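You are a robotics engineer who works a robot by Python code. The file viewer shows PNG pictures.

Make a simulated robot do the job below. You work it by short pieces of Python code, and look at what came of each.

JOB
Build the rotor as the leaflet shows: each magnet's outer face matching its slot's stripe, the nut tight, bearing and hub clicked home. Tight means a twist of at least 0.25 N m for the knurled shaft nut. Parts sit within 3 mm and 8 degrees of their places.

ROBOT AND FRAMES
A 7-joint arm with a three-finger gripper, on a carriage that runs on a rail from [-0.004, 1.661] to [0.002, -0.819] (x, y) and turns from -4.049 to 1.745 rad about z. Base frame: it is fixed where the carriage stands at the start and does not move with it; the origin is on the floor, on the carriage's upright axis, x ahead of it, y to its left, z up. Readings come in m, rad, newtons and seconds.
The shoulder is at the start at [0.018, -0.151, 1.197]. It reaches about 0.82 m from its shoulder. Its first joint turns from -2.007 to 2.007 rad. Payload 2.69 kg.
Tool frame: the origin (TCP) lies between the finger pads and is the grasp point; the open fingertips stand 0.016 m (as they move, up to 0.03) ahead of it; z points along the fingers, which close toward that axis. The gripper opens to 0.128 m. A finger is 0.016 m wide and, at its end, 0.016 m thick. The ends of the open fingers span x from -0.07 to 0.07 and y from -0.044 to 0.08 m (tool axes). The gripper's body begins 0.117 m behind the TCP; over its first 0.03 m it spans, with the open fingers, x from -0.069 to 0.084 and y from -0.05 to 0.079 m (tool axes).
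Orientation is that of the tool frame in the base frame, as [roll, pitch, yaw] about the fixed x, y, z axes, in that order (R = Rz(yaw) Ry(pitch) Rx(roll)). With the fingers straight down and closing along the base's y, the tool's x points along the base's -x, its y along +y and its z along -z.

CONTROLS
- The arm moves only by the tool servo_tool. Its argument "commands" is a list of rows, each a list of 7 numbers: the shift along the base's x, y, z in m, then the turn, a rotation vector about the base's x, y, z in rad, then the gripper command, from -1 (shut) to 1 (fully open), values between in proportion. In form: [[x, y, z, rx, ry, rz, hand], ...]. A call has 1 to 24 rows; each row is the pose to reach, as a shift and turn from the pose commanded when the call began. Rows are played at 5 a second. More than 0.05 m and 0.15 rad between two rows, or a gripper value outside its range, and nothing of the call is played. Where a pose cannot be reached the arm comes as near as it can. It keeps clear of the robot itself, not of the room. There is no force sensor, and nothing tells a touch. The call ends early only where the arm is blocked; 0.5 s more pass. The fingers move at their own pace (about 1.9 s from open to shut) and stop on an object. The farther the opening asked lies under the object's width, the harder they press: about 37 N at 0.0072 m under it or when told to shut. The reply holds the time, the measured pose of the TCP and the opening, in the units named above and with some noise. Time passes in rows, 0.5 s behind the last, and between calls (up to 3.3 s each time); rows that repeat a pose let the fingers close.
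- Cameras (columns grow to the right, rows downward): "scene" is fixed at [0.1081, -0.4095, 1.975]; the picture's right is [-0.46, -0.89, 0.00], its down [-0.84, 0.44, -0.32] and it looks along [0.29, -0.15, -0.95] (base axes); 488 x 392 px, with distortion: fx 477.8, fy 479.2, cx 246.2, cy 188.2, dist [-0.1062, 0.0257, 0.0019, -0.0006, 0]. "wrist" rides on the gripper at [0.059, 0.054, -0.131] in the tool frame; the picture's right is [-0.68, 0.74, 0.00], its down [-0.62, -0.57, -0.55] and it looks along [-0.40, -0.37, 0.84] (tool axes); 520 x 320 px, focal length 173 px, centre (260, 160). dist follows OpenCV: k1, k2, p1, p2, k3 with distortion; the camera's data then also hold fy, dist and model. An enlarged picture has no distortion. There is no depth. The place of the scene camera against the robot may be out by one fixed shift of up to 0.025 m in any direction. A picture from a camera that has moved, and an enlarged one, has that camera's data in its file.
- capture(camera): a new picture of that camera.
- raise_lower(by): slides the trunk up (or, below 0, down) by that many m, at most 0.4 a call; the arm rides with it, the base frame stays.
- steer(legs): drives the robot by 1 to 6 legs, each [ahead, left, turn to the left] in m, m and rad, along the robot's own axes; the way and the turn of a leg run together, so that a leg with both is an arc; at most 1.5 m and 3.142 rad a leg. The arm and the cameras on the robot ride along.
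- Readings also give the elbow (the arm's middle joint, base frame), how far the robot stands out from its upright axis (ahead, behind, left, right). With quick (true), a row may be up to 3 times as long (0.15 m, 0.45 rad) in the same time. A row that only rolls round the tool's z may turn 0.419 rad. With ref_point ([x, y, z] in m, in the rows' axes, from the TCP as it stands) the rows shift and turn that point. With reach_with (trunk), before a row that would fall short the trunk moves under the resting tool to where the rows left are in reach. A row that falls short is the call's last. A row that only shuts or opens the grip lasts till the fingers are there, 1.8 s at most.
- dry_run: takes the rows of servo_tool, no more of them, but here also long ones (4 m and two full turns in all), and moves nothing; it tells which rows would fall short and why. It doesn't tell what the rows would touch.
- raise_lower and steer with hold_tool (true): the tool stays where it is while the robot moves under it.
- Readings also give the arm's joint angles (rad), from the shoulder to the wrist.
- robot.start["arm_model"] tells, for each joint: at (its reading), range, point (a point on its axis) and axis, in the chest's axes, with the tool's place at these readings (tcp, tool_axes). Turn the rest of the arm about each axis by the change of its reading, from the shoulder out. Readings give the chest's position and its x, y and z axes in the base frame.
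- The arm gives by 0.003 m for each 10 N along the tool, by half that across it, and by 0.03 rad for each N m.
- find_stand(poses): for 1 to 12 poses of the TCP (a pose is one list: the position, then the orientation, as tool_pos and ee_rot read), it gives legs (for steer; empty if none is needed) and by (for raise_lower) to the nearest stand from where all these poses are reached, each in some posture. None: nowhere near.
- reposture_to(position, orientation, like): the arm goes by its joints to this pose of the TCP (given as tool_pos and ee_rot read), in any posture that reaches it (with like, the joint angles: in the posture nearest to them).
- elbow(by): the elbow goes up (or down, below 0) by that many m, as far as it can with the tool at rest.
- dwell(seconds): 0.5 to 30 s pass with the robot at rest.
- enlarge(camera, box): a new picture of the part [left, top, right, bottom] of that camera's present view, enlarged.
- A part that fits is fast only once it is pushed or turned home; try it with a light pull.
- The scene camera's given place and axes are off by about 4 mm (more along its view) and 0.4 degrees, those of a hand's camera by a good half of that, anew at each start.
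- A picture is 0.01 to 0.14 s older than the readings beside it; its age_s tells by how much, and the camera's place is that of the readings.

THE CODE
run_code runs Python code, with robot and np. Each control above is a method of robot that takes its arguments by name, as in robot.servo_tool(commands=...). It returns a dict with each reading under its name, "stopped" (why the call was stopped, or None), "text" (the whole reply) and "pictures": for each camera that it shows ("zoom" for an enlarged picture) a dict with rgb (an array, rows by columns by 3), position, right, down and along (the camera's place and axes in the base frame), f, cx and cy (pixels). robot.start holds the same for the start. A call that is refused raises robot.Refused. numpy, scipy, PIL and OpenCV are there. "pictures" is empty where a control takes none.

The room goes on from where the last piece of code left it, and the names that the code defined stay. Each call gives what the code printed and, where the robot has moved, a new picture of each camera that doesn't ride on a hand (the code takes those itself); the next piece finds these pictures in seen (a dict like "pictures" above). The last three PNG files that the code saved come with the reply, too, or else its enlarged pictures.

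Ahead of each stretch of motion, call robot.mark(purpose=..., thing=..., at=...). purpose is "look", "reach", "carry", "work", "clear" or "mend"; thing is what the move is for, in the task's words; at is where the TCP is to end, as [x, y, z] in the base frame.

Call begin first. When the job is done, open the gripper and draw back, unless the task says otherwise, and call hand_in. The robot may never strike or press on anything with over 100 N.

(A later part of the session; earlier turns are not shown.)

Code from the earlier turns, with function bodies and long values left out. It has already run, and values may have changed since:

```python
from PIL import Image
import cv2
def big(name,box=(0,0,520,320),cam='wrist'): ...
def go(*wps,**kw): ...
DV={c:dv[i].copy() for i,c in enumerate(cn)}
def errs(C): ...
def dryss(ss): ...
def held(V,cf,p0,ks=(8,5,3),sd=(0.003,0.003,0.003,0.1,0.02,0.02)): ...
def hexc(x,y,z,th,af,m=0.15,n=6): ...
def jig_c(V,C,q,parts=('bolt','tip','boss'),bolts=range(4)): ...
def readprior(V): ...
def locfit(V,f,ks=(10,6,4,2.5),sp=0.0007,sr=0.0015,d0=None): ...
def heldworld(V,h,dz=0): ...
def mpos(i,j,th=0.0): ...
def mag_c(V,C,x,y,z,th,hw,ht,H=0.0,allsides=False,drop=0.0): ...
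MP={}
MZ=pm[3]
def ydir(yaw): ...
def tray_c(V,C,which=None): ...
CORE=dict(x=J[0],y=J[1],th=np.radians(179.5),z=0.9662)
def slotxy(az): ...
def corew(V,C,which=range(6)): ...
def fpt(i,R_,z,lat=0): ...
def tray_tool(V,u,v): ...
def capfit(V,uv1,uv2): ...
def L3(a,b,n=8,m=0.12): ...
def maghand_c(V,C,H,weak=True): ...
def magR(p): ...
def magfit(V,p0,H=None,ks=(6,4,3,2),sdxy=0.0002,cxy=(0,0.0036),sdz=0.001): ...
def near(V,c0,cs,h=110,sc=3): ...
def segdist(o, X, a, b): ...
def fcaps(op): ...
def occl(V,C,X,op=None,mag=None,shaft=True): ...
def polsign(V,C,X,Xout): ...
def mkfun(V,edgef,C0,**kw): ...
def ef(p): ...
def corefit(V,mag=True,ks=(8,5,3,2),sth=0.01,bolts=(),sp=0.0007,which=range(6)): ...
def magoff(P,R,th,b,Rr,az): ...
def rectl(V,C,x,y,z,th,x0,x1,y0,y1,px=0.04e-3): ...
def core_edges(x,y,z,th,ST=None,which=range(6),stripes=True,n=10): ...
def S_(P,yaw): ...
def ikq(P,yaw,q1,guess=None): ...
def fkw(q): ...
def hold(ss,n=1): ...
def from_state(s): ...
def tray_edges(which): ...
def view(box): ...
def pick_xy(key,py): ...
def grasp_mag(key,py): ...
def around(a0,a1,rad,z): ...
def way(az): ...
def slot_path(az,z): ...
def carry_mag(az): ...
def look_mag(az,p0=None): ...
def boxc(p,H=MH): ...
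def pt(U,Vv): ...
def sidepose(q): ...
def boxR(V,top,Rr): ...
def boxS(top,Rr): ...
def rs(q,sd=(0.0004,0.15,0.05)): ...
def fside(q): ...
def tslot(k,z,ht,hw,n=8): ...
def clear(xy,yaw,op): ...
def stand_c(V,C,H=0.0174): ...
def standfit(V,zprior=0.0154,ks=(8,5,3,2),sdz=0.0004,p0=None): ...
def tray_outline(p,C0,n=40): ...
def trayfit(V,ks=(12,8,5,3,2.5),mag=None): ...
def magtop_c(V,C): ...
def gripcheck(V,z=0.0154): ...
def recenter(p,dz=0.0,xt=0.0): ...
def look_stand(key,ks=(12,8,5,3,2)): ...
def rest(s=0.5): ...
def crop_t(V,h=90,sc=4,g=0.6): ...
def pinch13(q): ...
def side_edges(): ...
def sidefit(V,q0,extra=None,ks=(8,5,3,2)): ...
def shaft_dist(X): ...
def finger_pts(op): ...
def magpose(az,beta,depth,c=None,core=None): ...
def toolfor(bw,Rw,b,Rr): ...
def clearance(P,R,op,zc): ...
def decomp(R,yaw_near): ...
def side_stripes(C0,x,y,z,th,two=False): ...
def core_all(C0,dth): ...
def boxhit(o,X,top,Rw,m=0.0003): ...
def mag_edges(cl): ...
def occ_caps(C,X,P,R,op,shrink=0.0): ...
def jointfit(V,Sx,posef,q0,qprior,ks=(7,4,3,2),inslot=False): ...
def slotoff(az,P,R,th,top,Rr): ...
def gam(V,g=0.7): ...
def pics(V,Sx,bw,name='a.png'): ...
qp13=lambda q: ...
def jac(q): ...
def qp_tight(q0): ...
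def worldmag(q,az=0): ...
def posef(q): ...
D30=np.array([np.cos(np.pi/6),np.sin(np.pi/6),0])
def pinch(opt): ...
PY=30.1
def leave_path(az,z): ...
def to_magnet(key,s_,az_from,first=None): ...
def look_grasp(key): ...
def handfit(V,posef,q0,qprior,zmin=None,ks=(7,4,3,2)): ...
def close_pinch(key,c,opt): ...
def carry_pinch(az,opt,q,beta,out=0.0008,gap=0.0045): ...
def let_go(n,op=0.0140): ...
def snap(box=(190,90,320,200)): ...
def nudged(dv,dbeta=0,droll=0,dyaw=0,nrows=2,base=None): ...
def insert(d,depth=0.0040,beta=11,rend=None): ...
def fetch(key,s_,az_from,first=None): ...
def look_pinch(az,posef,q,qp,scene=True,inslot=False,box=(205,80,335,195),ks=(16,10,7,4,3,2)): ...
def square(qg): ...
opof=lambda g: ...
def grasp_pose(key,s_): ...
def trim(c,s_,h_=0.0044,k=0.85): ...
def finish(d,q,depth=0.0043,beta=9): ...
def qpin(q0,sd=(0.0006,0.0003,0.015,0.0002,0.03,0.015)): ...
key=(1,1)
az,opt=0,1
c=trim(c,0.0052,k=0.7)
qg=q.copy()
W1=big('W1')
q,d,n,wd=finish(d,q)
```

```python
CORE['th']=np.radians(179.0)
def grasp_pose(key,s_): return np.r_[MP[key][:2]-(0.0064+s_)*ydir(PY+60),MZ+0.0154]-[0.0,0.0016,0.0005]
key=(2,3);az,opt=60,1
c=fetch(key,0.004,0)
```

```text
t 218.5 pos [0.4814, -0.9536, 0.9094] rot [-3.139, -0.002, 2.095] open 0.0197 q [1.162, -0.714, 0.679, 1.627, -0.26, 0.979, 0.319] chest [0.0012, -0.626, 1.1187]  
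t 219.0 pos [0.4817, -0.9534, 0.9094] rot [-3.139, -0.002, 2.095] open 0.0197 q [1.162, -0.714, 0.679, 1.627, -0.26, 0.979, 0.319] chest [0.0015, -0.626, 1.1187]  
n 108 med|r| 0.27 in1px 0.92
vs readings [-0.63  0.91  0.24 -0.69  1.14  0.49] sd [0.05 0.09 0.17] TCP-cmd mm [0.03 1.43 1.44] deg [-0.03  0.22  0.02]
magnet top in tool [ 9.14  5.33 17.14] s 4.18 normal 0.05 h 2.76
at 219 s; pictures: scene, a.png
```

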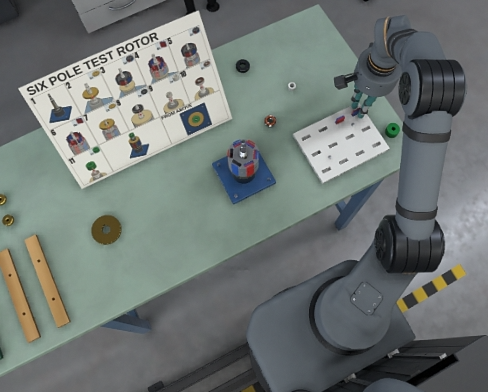

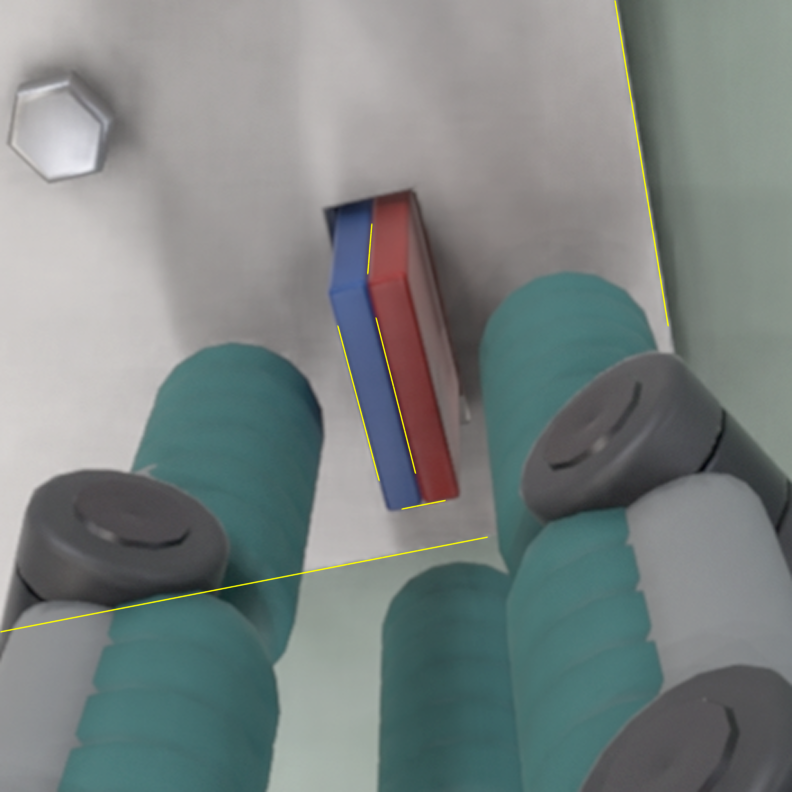

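```python
c=trim(c,0.0042,k=0.9)
assert abs(c@[-0.5,0.866,0])<0.0013 and 0.001<c@D30-0.0064<0.007 and 0.0032<0.0199-c[2]<0.006
qg=close_pinch(key,c,opt);assert square(qg)
carry_pinch(az,opt,qg,9,out=0.0010,gap=0.004);q,d,n,wd=look_pinch(az,pinch(opt),qg,qpin(qg),scene=False)
```

```text
t 219.7 pos [0.4814, -0.9531, 0.9086] rot [-3.141, -0.002, 2.095] open 0.0197 q [1.164, -0.717, 0.679, 1.632, -0.258, 0.97, 0.321] chest [0.0014, -0.626, 1.1187]  
n 106 med|r| 0.25 in1px 0.90
vs readings [-0.58  1.97  0.43 -0.63  1.61  0.22] sd [0.05 0.1  0.18] TCP-cmd mm [-0.7   1.6   1.31] deg [0.   0.21 0.03]
magnet top in tool [ 8.66  5.83 15.53] s 4.01 normal 0.72 h 4.37
t 220.7 pos [0.4815, -0.9533, 0.9085] rot [-3.141, 0.0, 2.095] open 0.0105 q [1.164, -0.716, 0.679, 1.632, -0.258, 0.97, 0.321] chest [0.0015, -0.626, 1.1187]  
n 56 med|r| 0.23 in1px 0.89
  in hand: s,h,n [ 3.58  4.58 -0.1 ] roll,az,pitch [ 0.21  0.64 -1.23] sd [ 0.17  0.28 13.8   0.06  4.7   6.99]
path clearance 26.99
t 224.5 pos [0.4951, -0.5819, 1.0328] rot [-2.988, -0.088, 3.126] open 0.0105 q [0.532, -1.03, 0.379, 1.607, -0.555, 1.555, 0.063] chest [0.0011, -0.6251, 1.1172]  
t 225.0 pos [0.4955, -0.5824, 1.0329] rot [-2.988, -0.088, 3.126] open 0.0105 q [0.532, -1.03, 0.379, 1.606, -0.555, 1.557, 0.063] chest [0.0013, -0.6254, 1.1172]  
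n 229 med|r| 0.22 in1px 0.92
vs read [-0.58 -0.84  0.02  0.22 -0.16  0.05] core az 178.95 TCP-cmd [-2.44 -0.13 -1.75] [-0.1   0.15 -0.13] scene [-0. -0.  0.]
  q mm [ 3.44  4.66 -0.07] deg [ 0.13  0.2  -0.95] sd [0.15 0.28 7.22 0.06 4.31 3.35]
bottom: radial -0.55 tang 1.97 gap 2.37 | dyaw 0.38 lean 9.21 roll -0.02 clear (np.float64(3.07), 'tip2', 'above core', np.float64(12.1))
at 225 s; pictures: scene, a.png
```

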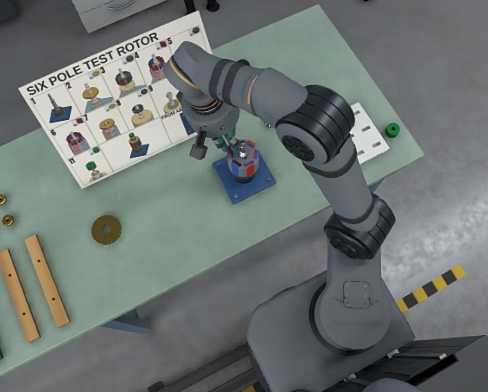

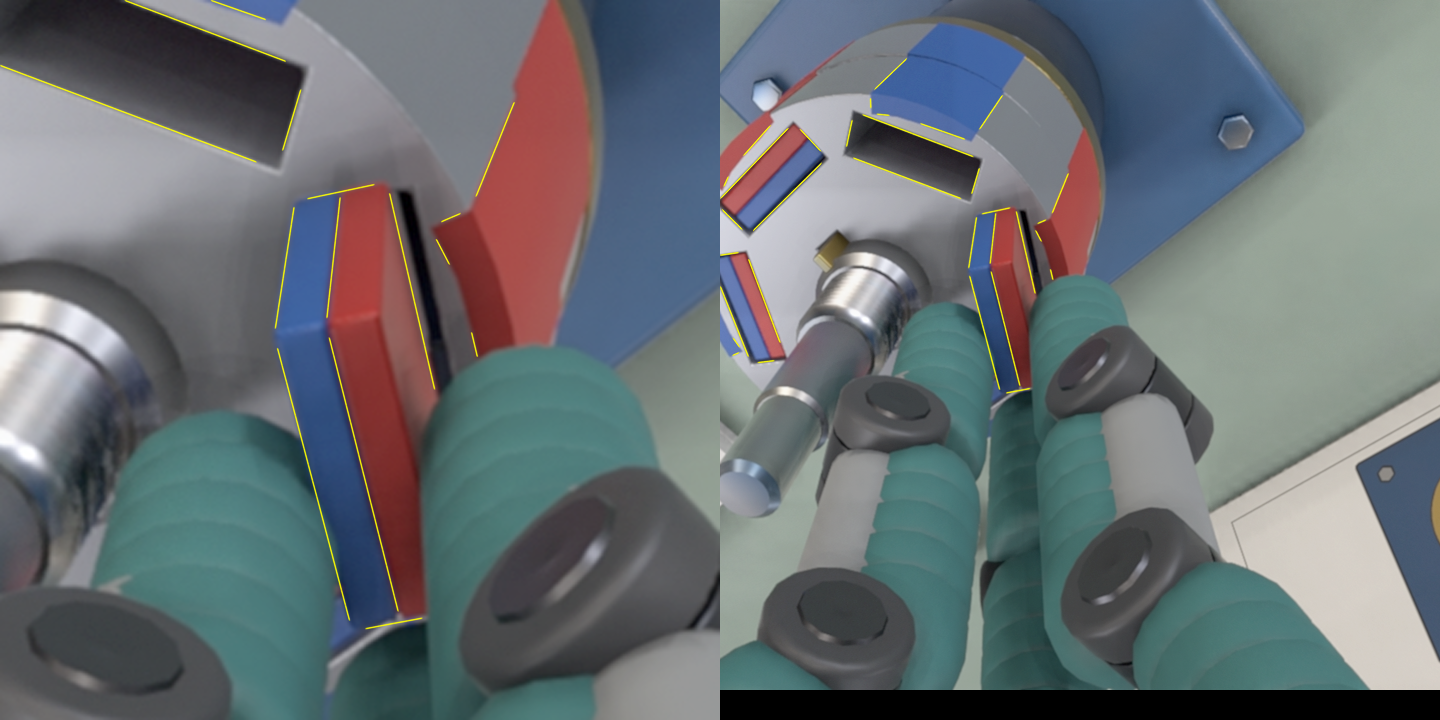

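```python
qg=q.copy()
go(nudged([-0.0002,-0.0012,-0.0019]));rest();q,d,n,wd=look_pinch(az,pinch(opt),qg,qpin(qg),scene=False)
```

```text
t 225.7 pos [0.4972, -0.5839, 1.0317] rot [-2.988, -0.088, 3.126] open 0.0105 q [0.532, -1.026, 0.382, 1.604, -0.555, 1.555, 0.059] chest [0.0013, -0.6254, 1.1172]  
t 226.2 pos [0.4972, -0.5841, 1.0316] rot [-2.988, -0.088, 3.126] open 0.0105 q [0.532, -1.026, 0.382, 1.604, -0.555, 1.553, 0.061] chest [0.0013, -0.6254, 1.1172]  
n 239 med|r| 0.28 in1px 0.90
vs read [-1.   -0.06 -0.1   0.35 -0.   -0.01] core az 178.84 TCP-cmd [-1.97 -0.13 -0.79] [-0.07  0.1  -0.21] scene [-0.  0. -0.]
  q mm [ 3.63  4.65 -0.03] deg [-0.05  0.2  -1.2 ] sd [0.14 0.27 6.56 0.05 3.69 2.79]
bottom: radial -0.35 tang 0.54 gap 1.39 | dyaw 0.40 lean 8.90 roll 0.20 clear (np.float64(3.07), 'tip2', 'above core', np.float64(11.2))
at 226 s; pictures: scene, a.png
```

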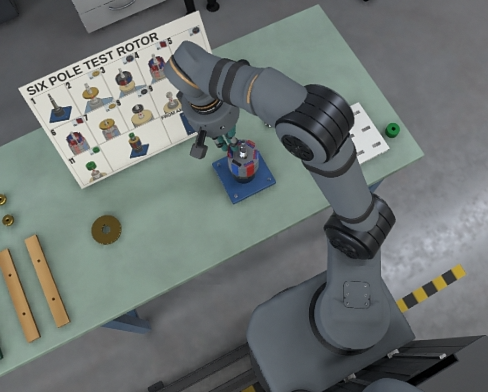

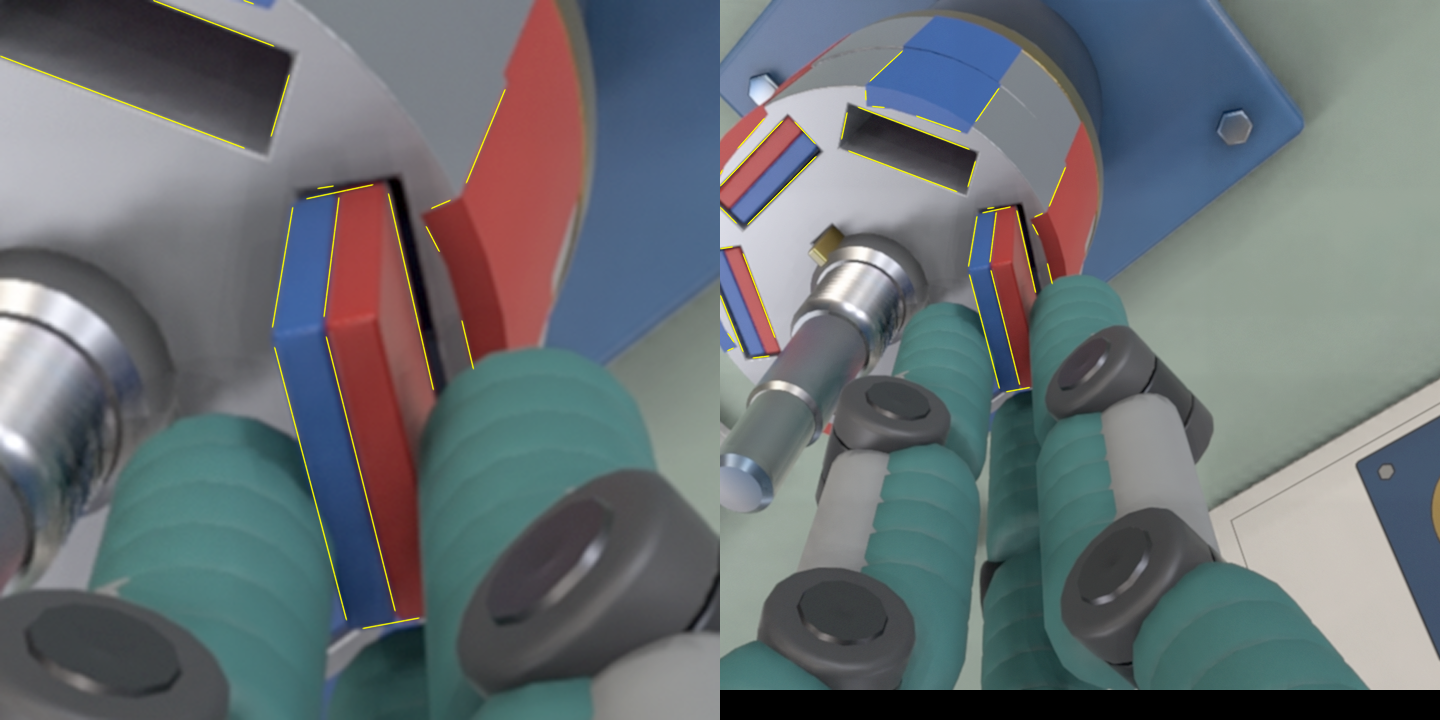

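```python
go(nudged([0.0001,-0.0002,-0.0020]));rest();q,d,n,wd=look_pinch(az,pinch(opt),qg,qpin(qg),scene=False,inslot=True)
if d[2]<0.0002 and abs(d@n)<0.0006 and abs(d@wd)<0.00065: q,d,n,wd=finish(d,q)
```

```text
t 226.8 pos [0.4979, -0.5836, 1.0323] rot [-2.988, -0.088, 3.126] open 0.0105 q [0.532, -1.023, 0.384, 1.6, -0.555, 1.555, 0.058] chest [0.0013, -0.6254, 1.1172]  
t 227.3 pos [0.498, -0.5835, 1.0323] rot [-2.988, -0.088, 3.126] open 0.0105 q [0.532, -1.023, 0.384, 1.6, -0.555, 1.555, 0.058] chest [0.0013, -0.6254, 1.1172]  
n 227 med|r| 0.22 in1px 0.93
vs read [-1.51 -0.34 -0.21  0.42  0.02 -0.05] core az 178.92 TCP-cmd [-1.27 -0.54  1.07] [-0.1   0.13 -0.15] scene [-0.  0. -0.]
  q mm [ 3.59  4.64 -0.07] deg [ 0.07  0.35 -0.89] sd [0.15 0.27 6.55 0.05 3.99 3.7 ]
bottom: radial -0.40 tang -0.51 gap 1.27 | dyaw 0.23 lean 9.25 roll 0.06 clear (np.float64(3.33), 'tip2', 'above core', np.float64(11.1))
at 227 s; pictures: scene, a.png
```

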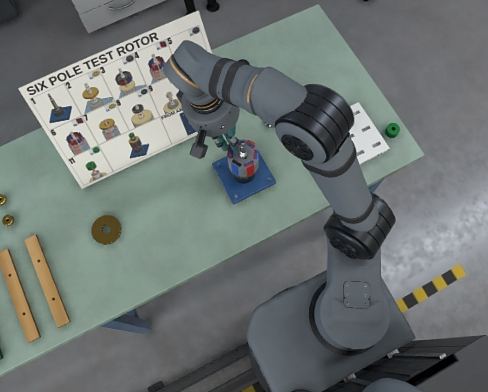

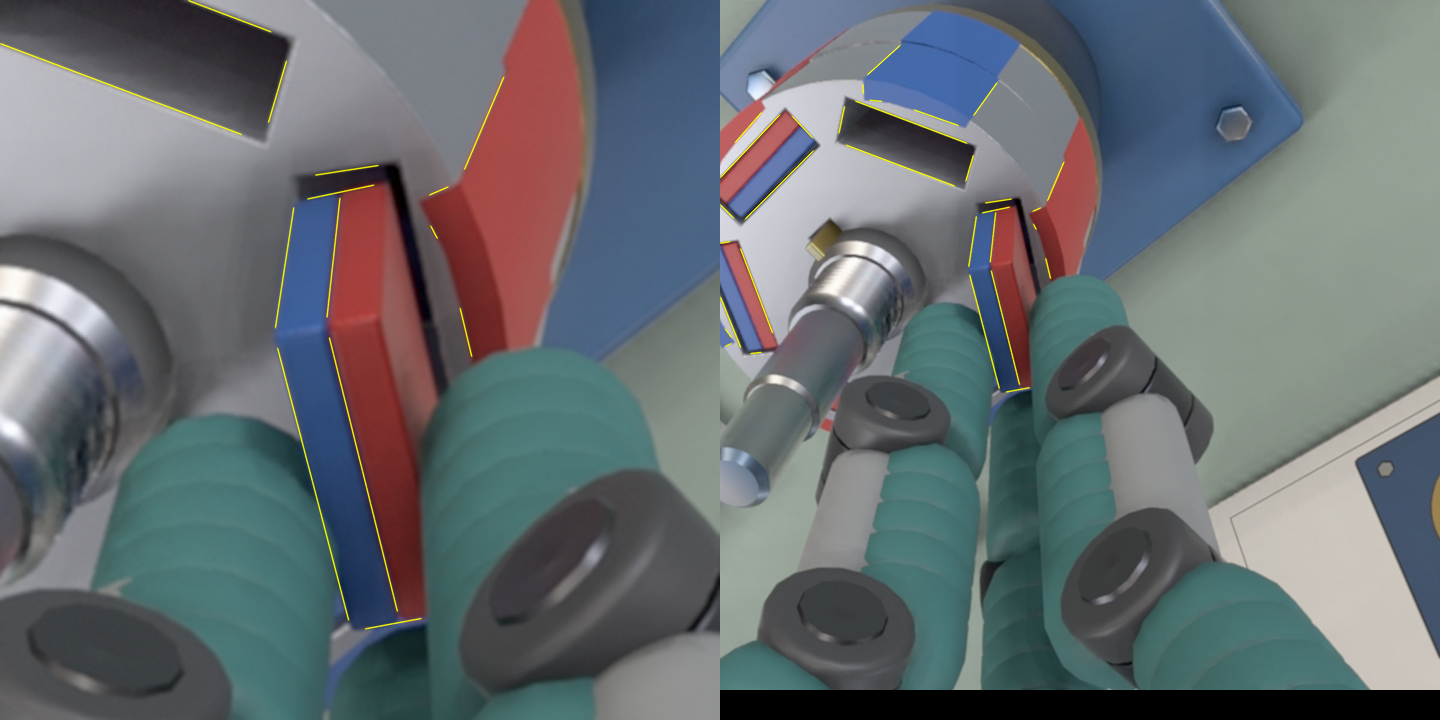

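```python
go(nudged([0.0002,0.0003,-0.0013]));rest();q,d,n,wd=look_pinch(az,pinch(opt),qg,qpin(qg),scene=False,inslot=True)
if d[2]<0.0002 and abs(d@n)<0.0007 and abs(d@wd)<0.00065: q,d,n,wd=finish(d,q)
```

```text
t 227.9 pos [0.4976, -0.5835, 1.0301] rot [-2.988, -0.088, 3.125] open 0.0105 q [0.534, -1.025, 0.387, 1.604, -0.553, 1.548, 0.061] chest [0.0013, -0.6254, 1.1172]  
t 228.4 pos [0.4976, -0.5836, 1.0301] rot [-2.988, -0.088, 3.126] open 0.0105 q [0.534, -1.025, 0.387, 1.604, -0.553, 1.548, 0.061] chest [0.0013, -0.6254, 1.1172]  
n 219 med|r| 0.23 in1px 0.91
vs read [-0.53 -0.8  -0.27  0.39 -0.18  0.08] core az 178.91 TCP-cmd [-1.09 -0.84  0.85] [-0.07  0.13 -0.16] scene [ 0.  0. -0.]
  q mm [ 3.63  4.66 -0.06] deg [ 0.31  0.4  -0.87] sd [ 0.17  0.28 12.81  0.06  4.19  4.87]
bottom: radial -0.34 tang -0.39 gap -0.21 | dyaw 0.18 lean 9.24 roll -0.19 clear (np.float64(3.17), 'tip2', 'above core', np.float64(9.6))
t 229.5 pos [0.4987, -0.5845, 1.0256] rot [-2.988, -0.088, 3.125] open 0.0105 q [0.539, -1.031, 0.396, 1.616, -0.543, 1.524, 0.075] chest [0.0013, -0.6254, 1.1172]  
t 230.0 pos [0.4988, -0.5845, 1.0258] rot [-2.988, -0.088, 3.125] open 0.0105 q [0.539, -1.031, 0.396, 1.616, -0.545, 1.524, 0.073] chest [0.0012, -0.6255, 1.1172]  
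n 201 med|r| 0.25 in1px 0.90
vs read [-1.47 -0.15 -0.42  0.51  0.01 -0.04] core az 178.85 TCP-cmd [-0.96 -1.04 -0.61] [-0.14  0.16 -0.19] scene [-0.  0. -0.]
  q mm [ 3.24  4.78 -0.09] deg [-0.02  0.19 -0.33] sd [ 0.18  0.28 13.44  0.06  4.42  6.01]
bottom: radial -0.74 tang -0.81 gap -5.62 | dyaw 0.41 lean 9.86 roll 0.16 clear (np.float64(2.97), 'tip2', 'above core', np.float64(4.0))
t 230.6 pos [0.4989, -0.583, 1.0248] rot [-2.988, -0.088, 3.126] open 0.0146 q [0.536, -1.03, 0.398, 1.613, -0.545, 1.525, 0.075] chest [0.0012, -0.6254, 1.1172]  
t 231.8 pos [0.5001, -0.5805, 1.0446] rot [-2.99, -0.087, 3.125] open 0.0146 q [0.504, -0.995, 0.37, 1.564, -0.581, 1.623, 0.024] chest [0.0012, -0.6253, 1.1172]
at 232 s; pictures: scene, b.png, a.png
```

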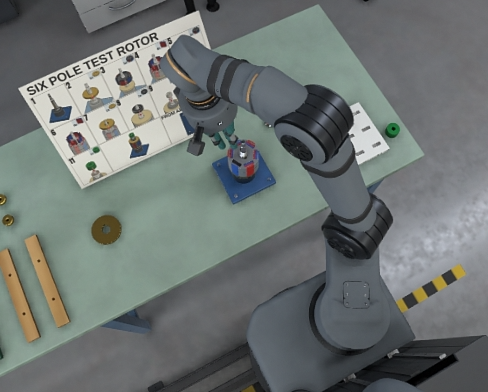

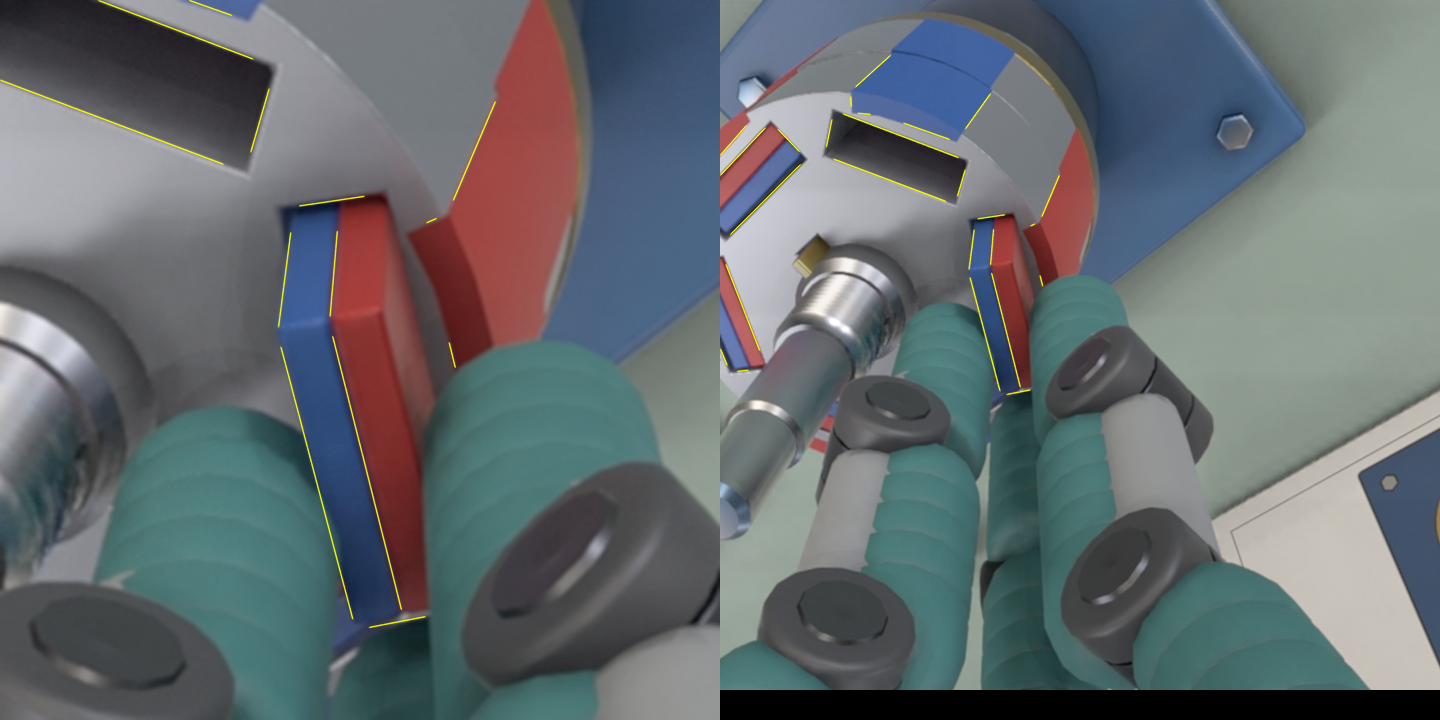

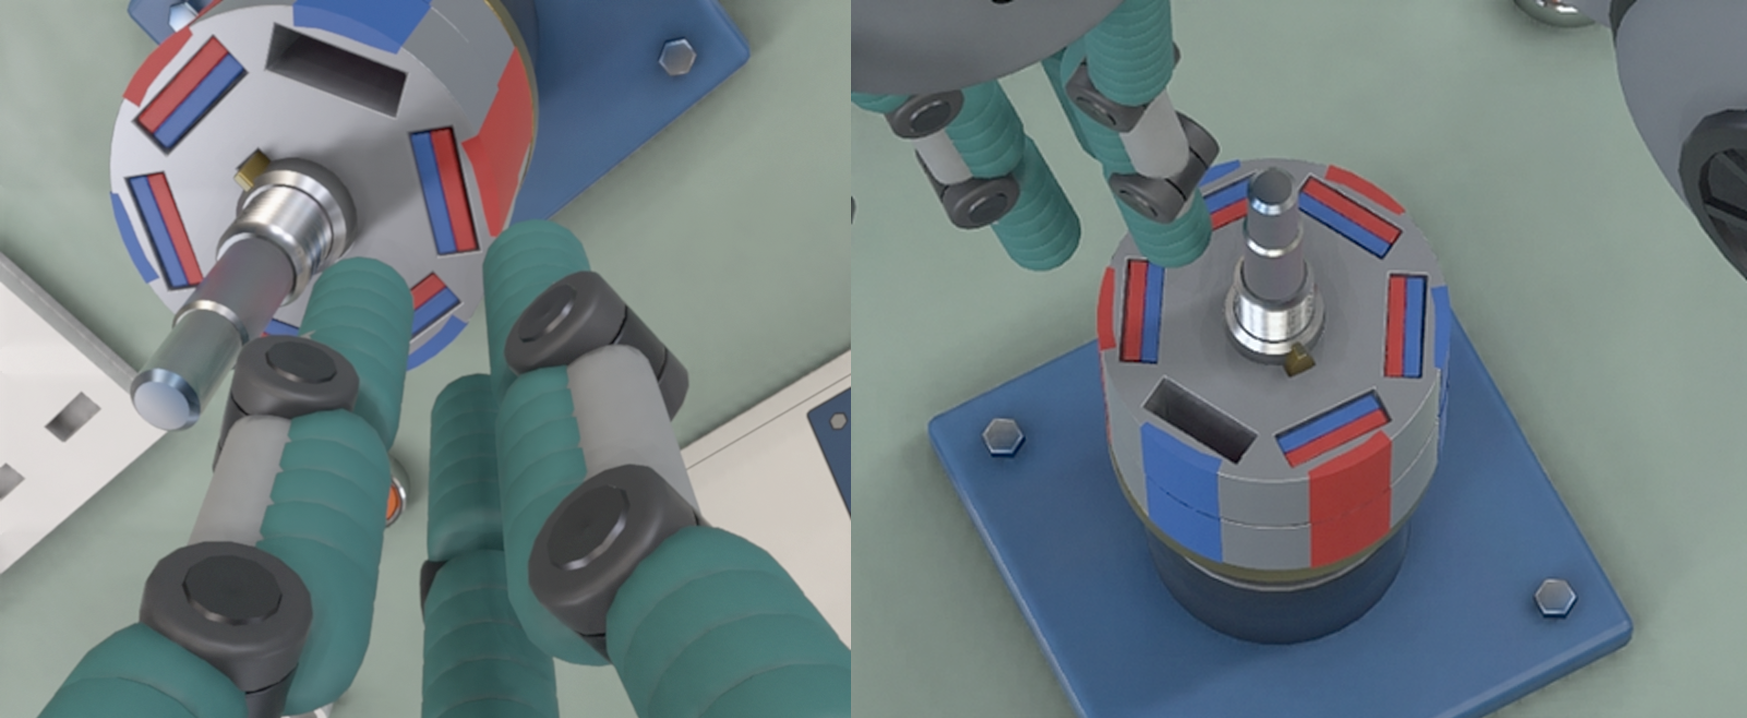

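```python
CORE['th']=np.radians(178.88)
def grasp_pose(key,s_): return np.r_[MP[key][:2]-(0.0064+s_)*ydir(PY+60),MZ+0.0154]-[-0.0002,0.0016,0.0010]
key=(2,2);az,opt=120,1
c=fetch(key,0.004,60)
```

```text
t 234.9 pos [0.4797, -0.9041, 0.9079] rot [-3.138, 0.0, 2.096] open 0.0189 q [1.14, -0.803, 0.613, 1.77, -0.237, 0.887, 0.461] chest [0.0024, -0.6256, 1.1182]  
t 235.4 pos [0.4797, -0.904, 0.908] rot [-3.138, 0.002, 2.096] open 0.0189 q [1.14, -0.805, 0.611, 1.772, -0.237, 0.885, 0.461] chest [0.0023, -0.6257, 1.1182]  
n 118 med|r| 0.22 in1px 0.97
vs readings [-0.33  1.65  0.19 -0.61  1.29  1.22] sd [0.05 0.07 0.15] TCP-cmd mm [-2.02  1.65 -0.4 ] deg [-0.22  0.17  0.09]
magnet top in tool [ 8.07  6.83 14.76] s 4.00 normal 1.88 h 5.14
at 235 s; pictures: scene, a.png
```

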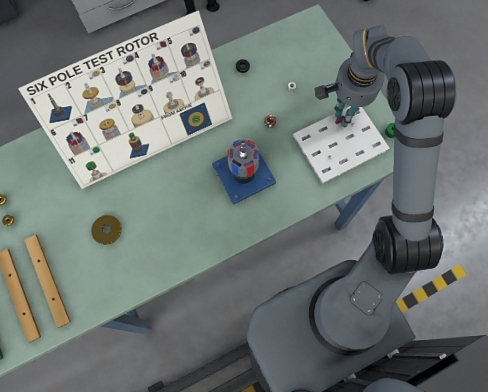

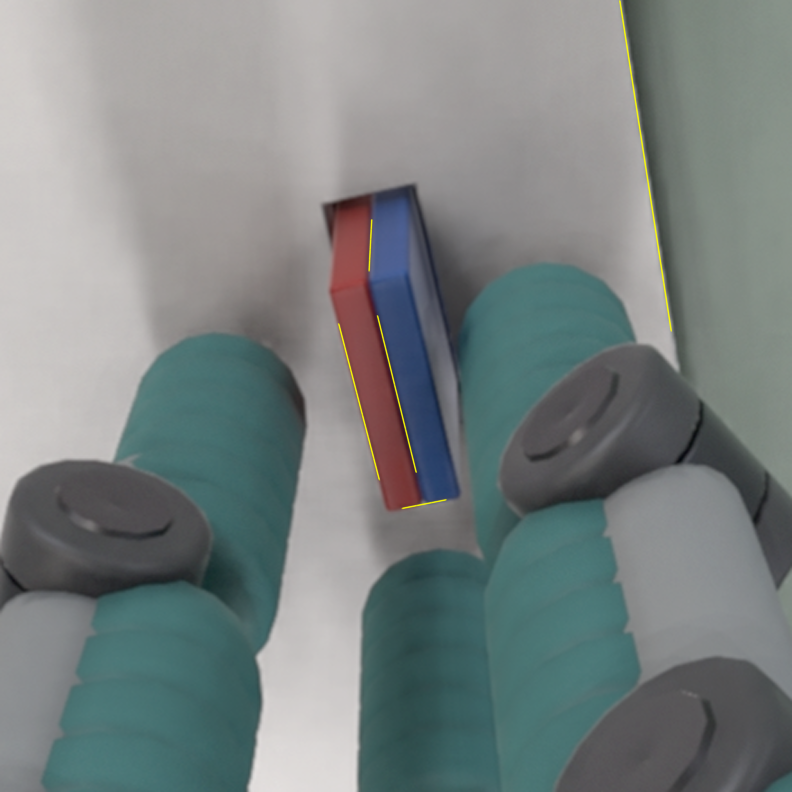

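```python
c=trim(c,0.004,h_=0.005,k=0.65)
assert abs(c@[-0.5,0.866,0])<0.0013 and 0.001<c@D30-0.0064<0.007 and 0.0032<0.0199-c[2]<0.0062
qg=close_pinch(key,c,opt);assert square(qg)
carry_pinch(az,opt,qg,9,out=0.0010,gap=0.0045);q,d,n,wd=look_pinch(az,pinch(opt),qg,qpin(qg),scene=False)
```

```text
t 235.8 pos [0.4809, -0.904, 0.9078] rot [-3.138, 0.002, 2.096] open 0.0189 q [1.136, -0.799, 0.616, 1.763, -0.239, 0.89, 0.457] chest [0.0024, -0.6257, 1.1182]  
n 114 med|r| 0.23 in1px 0.99
vs readings [ 0.13  1.14  0.03 -0.61  1.16  0.71] sd [0.05 0.07 0.15] TCP-cmd mm [-1.51  0.67 -0.63] deg [-0.23  0.22  0.08]
magnet top in tool [ 9.78  5.83 14.62] s 4.98 normal 0.16 h 5.28
t 236.6 pos [0.4819, -0.9038, 0.9088] rot [-3.138, 0.002, 2.096] open 0.0106 q [1.136, -0.799, 0.614, 1.763, -0.239, 0.894, 0.457] chest [0.0022, -0.6256, 1.1182]  
n 56 med|r| 0.18 in1px 0.88
  in hand: s,h,n [4.36 5.51 0.1 ] roll,az,pitch [ 0.34 -0.14 -0.1 ] sd [ 0.17  0.28 14.04  0.06  4.5   6.64]
path clearance 26.54
t 241.1 pos [0.464, -0.5702, 1.0333] rot [-3.002, -0.071, -2.123] open 0.0106 q [0.606, -1.257, 0.201, 1.878, -0.534, 1.278, -0.66] chest [0.0023, -0.6257, 1.1182]  
t 241.6 pos [0.4638, -0.5702, 1.0335] rot [-3.002, -0.07, -2.124] open 0.0106 q [0.606, -1.258, 0.199, 1.88, -0.534, 1.276, -0.658] chest [0.0023, -0.6257, 1.1182]  
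n 231 med|r| 0.26 in1px 0.97
vs read [-0.06 -2.11  0.09 -0.28 -0.18 -0.1 ] core az 179.00 TCP-cmd [-0.97  0.22 -1.26] [ 0.08 -0.12 -0.13] scene [0. 0. 0.]
  q mm [4.17 5.42 0.1 ] deg [ 0.04 -0.4   0.02] sd [0.15 0.28 7.26 0.05 3.55 2.28]
bottom: radial 1.72 tang 0.32 gap 3.10 | dyaw -0.01 lean 9.09 roll 0.41 clear (np.float64(5.04), 'tip2', 'above core', np.float64(12.4))
at 242 s; pictures: scene, a.png
```

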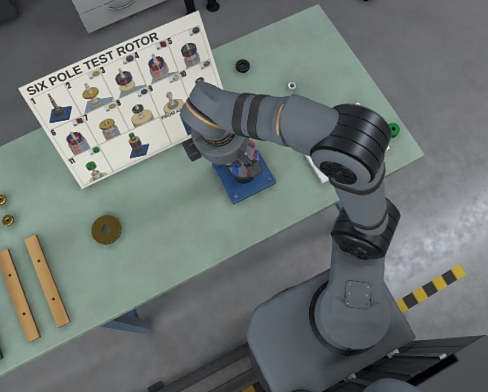

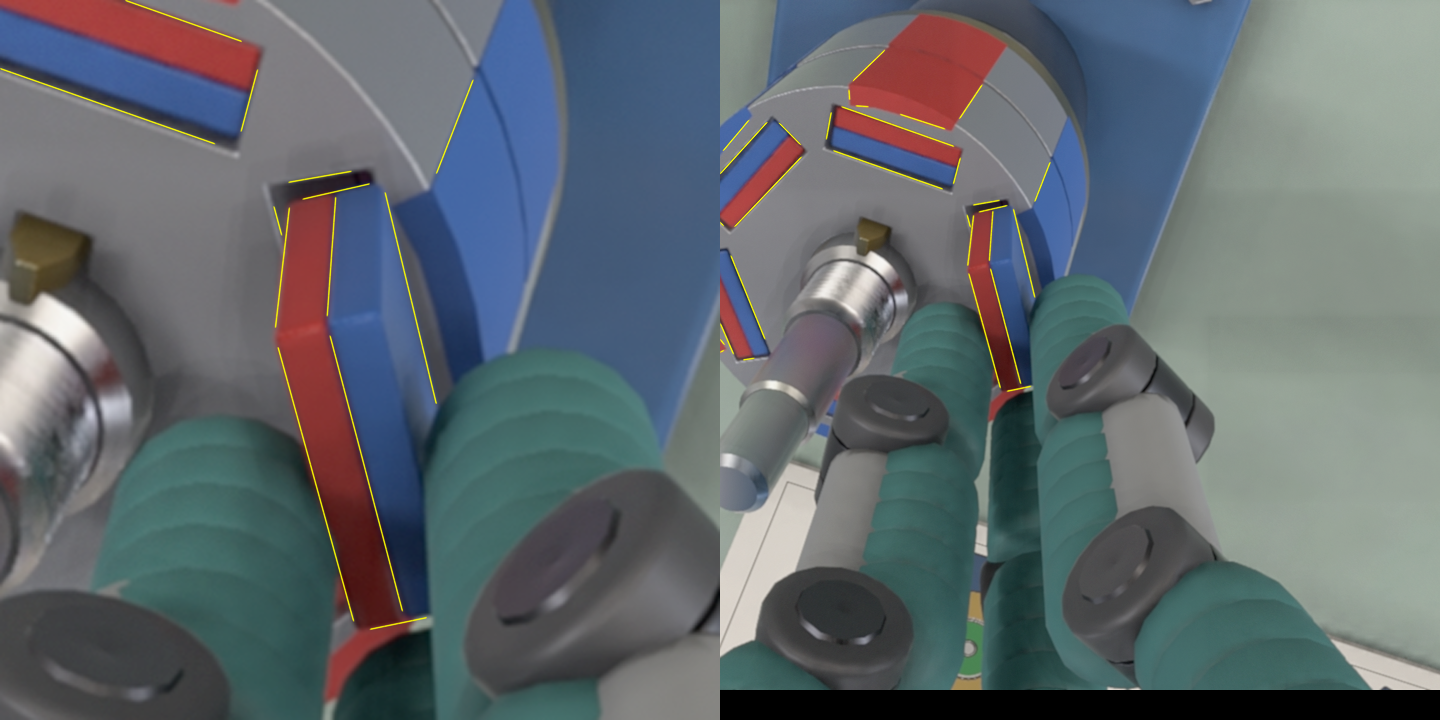

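```python
qg=q.copy()
go(nudged([-0.0010,-0.0003,-0.0026]));rest();q,d,n,wd=look_pinch(az,pinch(opt),qg,qpin(qg),scene=False)
```

```text
t 242.2 pos [0.4655, -0.5709, 1.0313] rot [-3.001, -0.073, -2.124] open 0.0106 q [0.606, -1.255, 0.206, 1.878, -0.532, 1.269, -0.658] chest [0.0022, -0.6257, 1.1182]  
t 242.7 pos [0.4656, -0.5708, 1.0314] rot [-3.001, -0.071, -2.123] open 0.0106 q [0.607, -1.255, 0.204, 1.878, -0.532, 1.269, -0.658] chest [0.0023, -0.6257, 1.1182]  
n 236 med|r| 0.27 in1px 0.98
vs read [-0.58 -1.39 -0.06 -0.11 -0.07 -0.14] core az 179.00 TCP-cmd [-0.12  0.63 -0.33] [ 0.04 -0.08 -0.14] scene [ 0.  0. -0.]
  q mm [4.1  5.31 0.06] deg [-0.   -0.31  0.16] sd [0.15 0.28 7.6  0.05 3.63 2.34]
bottom: radial 0.57 tang -0.97 gap 1.34 | dyaw -0.10 lean 9.24 roll 0.40 clear (np.float64(3.96), 'tip2', 'above core', np.float64(10.7))
at 243 s; pictures: scene, a.png
```

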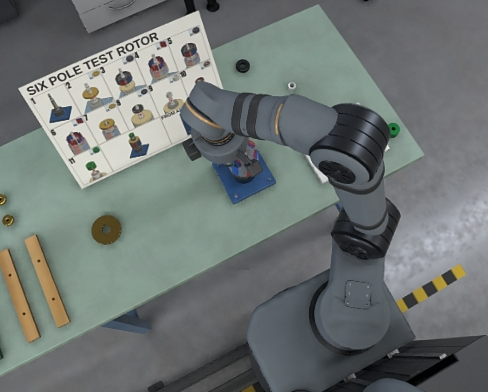

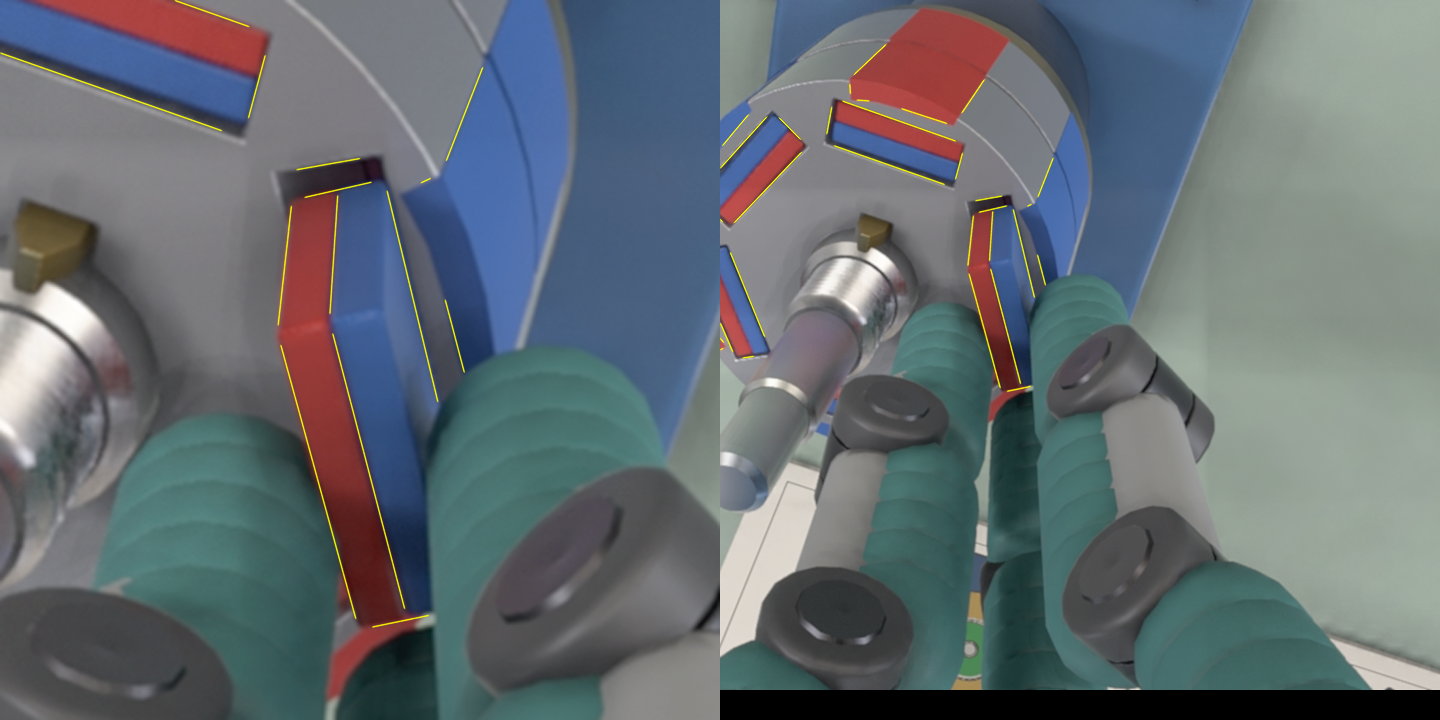

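```python
go(nudged([-0.0004,0.0007,-0.0014]));rest();q,d,n,wd=look_pinch(az,pinch(opt),qg,qpin(qg),scene=False,inslot=True)
if d[2]<0.0004 and abs(d@n)<0.0006 and abs(d@wd)<0.0006: q,d,n,wd=finish(d,q)
```

```text
t 243.4 pos [0.4631, -0.5739, 1.029] rot [-3.001, -0.071, -2.123] open 0.0106 q [0.611, -1.257, 0.204, 1.887, -0.529, 1.258, -0.656] chest [0.0023, -0.6257, 1.1182]  
t 243.9 pos [0.4629, -0.5741, 1.029] rot [-3.001, -0.071, -2.123] open 0.0106 q [0.611, -1.257, 0.204, 1.887, -0.529, 1.26, -0.656] chest [0.0023, -0.6257, 1.1182]  
n 219 med|r| 0.28 in1px 0.98
vs read [ 0.23 -0.27  0.21  0.05 -0.23 -0.04] core az 179.05 TCP-cmd [-0.52 -0.45 -0.55] [ 0.07 -0.13 -0.08] scene [-0.  0. -0.]
  q mm [4.16 5.34 0.09] deg [ 0.16 -0.34 -0.13] sd [ 0.19  0.28 13.19  0.06  4.39  5.43]
bottom: radial -0.46 tang 0.65 gap -0.26 | dyaw -0.07 lean 8.95 roll 0.29 clear (np.float64(2.42), 'tip2', 'above core', np.float64(9.1))
at 244 s; pictures: scene, a.png
```

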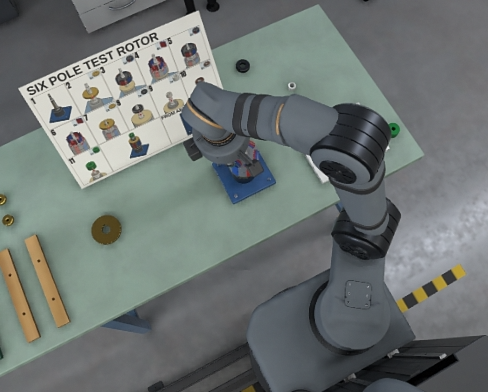

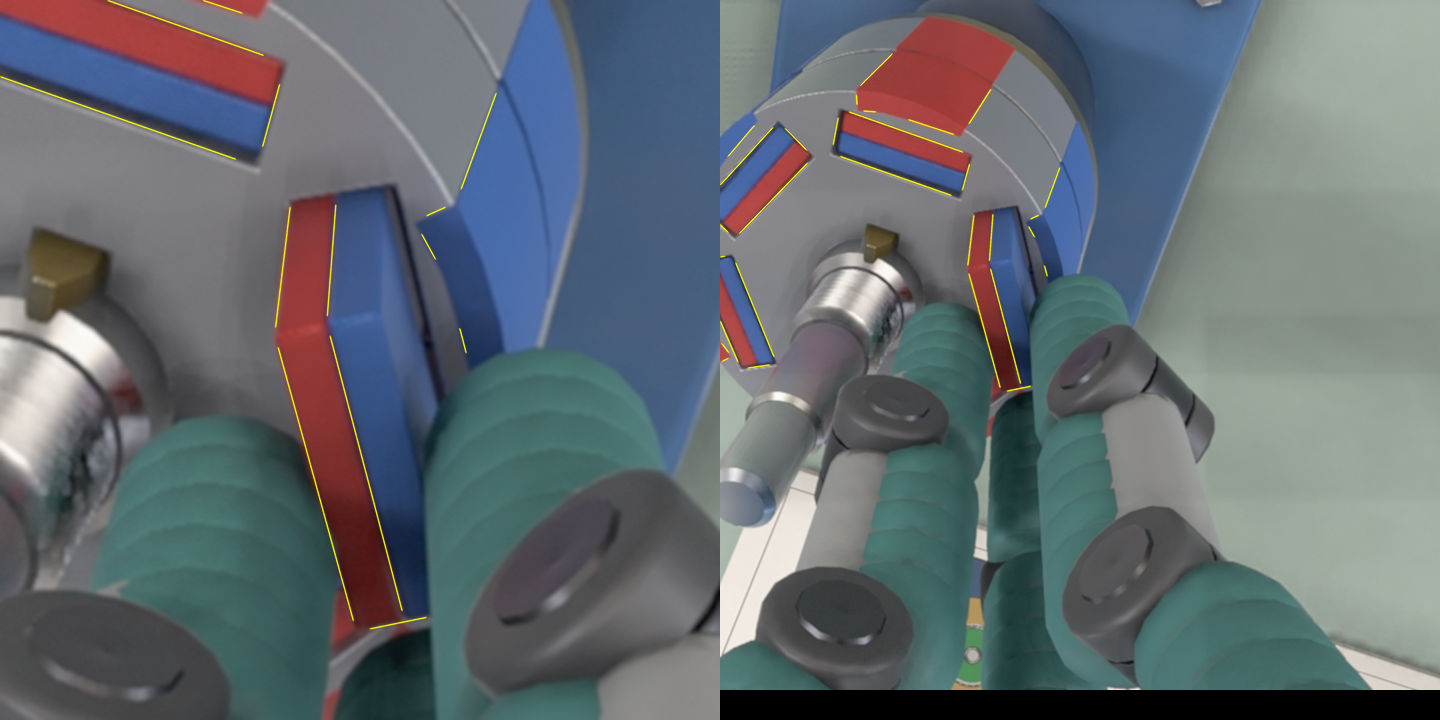

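```python
q,d,n,wd=finish(d,q)
```

```text
t 244.9 pos [0.4627, -0.574, 1.0264] rot [-3.001, -0.071, -2.123] open 0.0106 q [0.667, -1.319, 0.232, 1.859, -0.529, 1.26, -0.649] chest [0.0016, -0.6257, 1.1163]  
t 245.4 pos [0.4628, -0.574, 1.0264] rot [-3.003, -0.069, -2.123] open 0.0106 q [0.667, -1.318, 0.232, 1.861, -0.527, 1.258, -0.651] chest [0.0018, -0.6253, 1.1164]  
n 202 med|r| 0.29 in1px 0.95
vs read [ 0.73 -1.31 -0.07 -0.19 -0.32 -0.06] core az 179.20 TCP-cmd [-1.03 -0.85  0.18] [ 0.19 -0.09 -0.09] scene [-0.  0.  0.]
  q mm [4.23 5.33 0.11] deg [ 0.29 -0.36 -0.24] sd [ 0.18  0.28 13.53  0.06  4.44  5.67]
bottom: radial -0.35 tang 0.86 gap -3.60 | dyaw -0.21 lean 8.72 roll 0.16 clear (np.float64(2.4), 'tip2', 'above core', np.float64(5.8))
t 245.9 pos [0.4633, -0.5743, 1.0259] rot [-3.003, -0.069, -2.125] open 0.0145 q [0.667, -1.318, 0.232, 1.861, -0.527, 1.257, -0.649] chest [0.0018, -0.6255, 1.1164]  
t 247.1 pos [0.4608, -0.5702, 1.0491] rot [-3.003, -0.069, -2.125] open 0.0145 q [0.637, -1.299, 0.19, 1.819, -0.555, 1.36, -0.691] chest [0.0017, -0.6255, 1.1164]
at 247 s; pictures: scene, b.png, a.png
```

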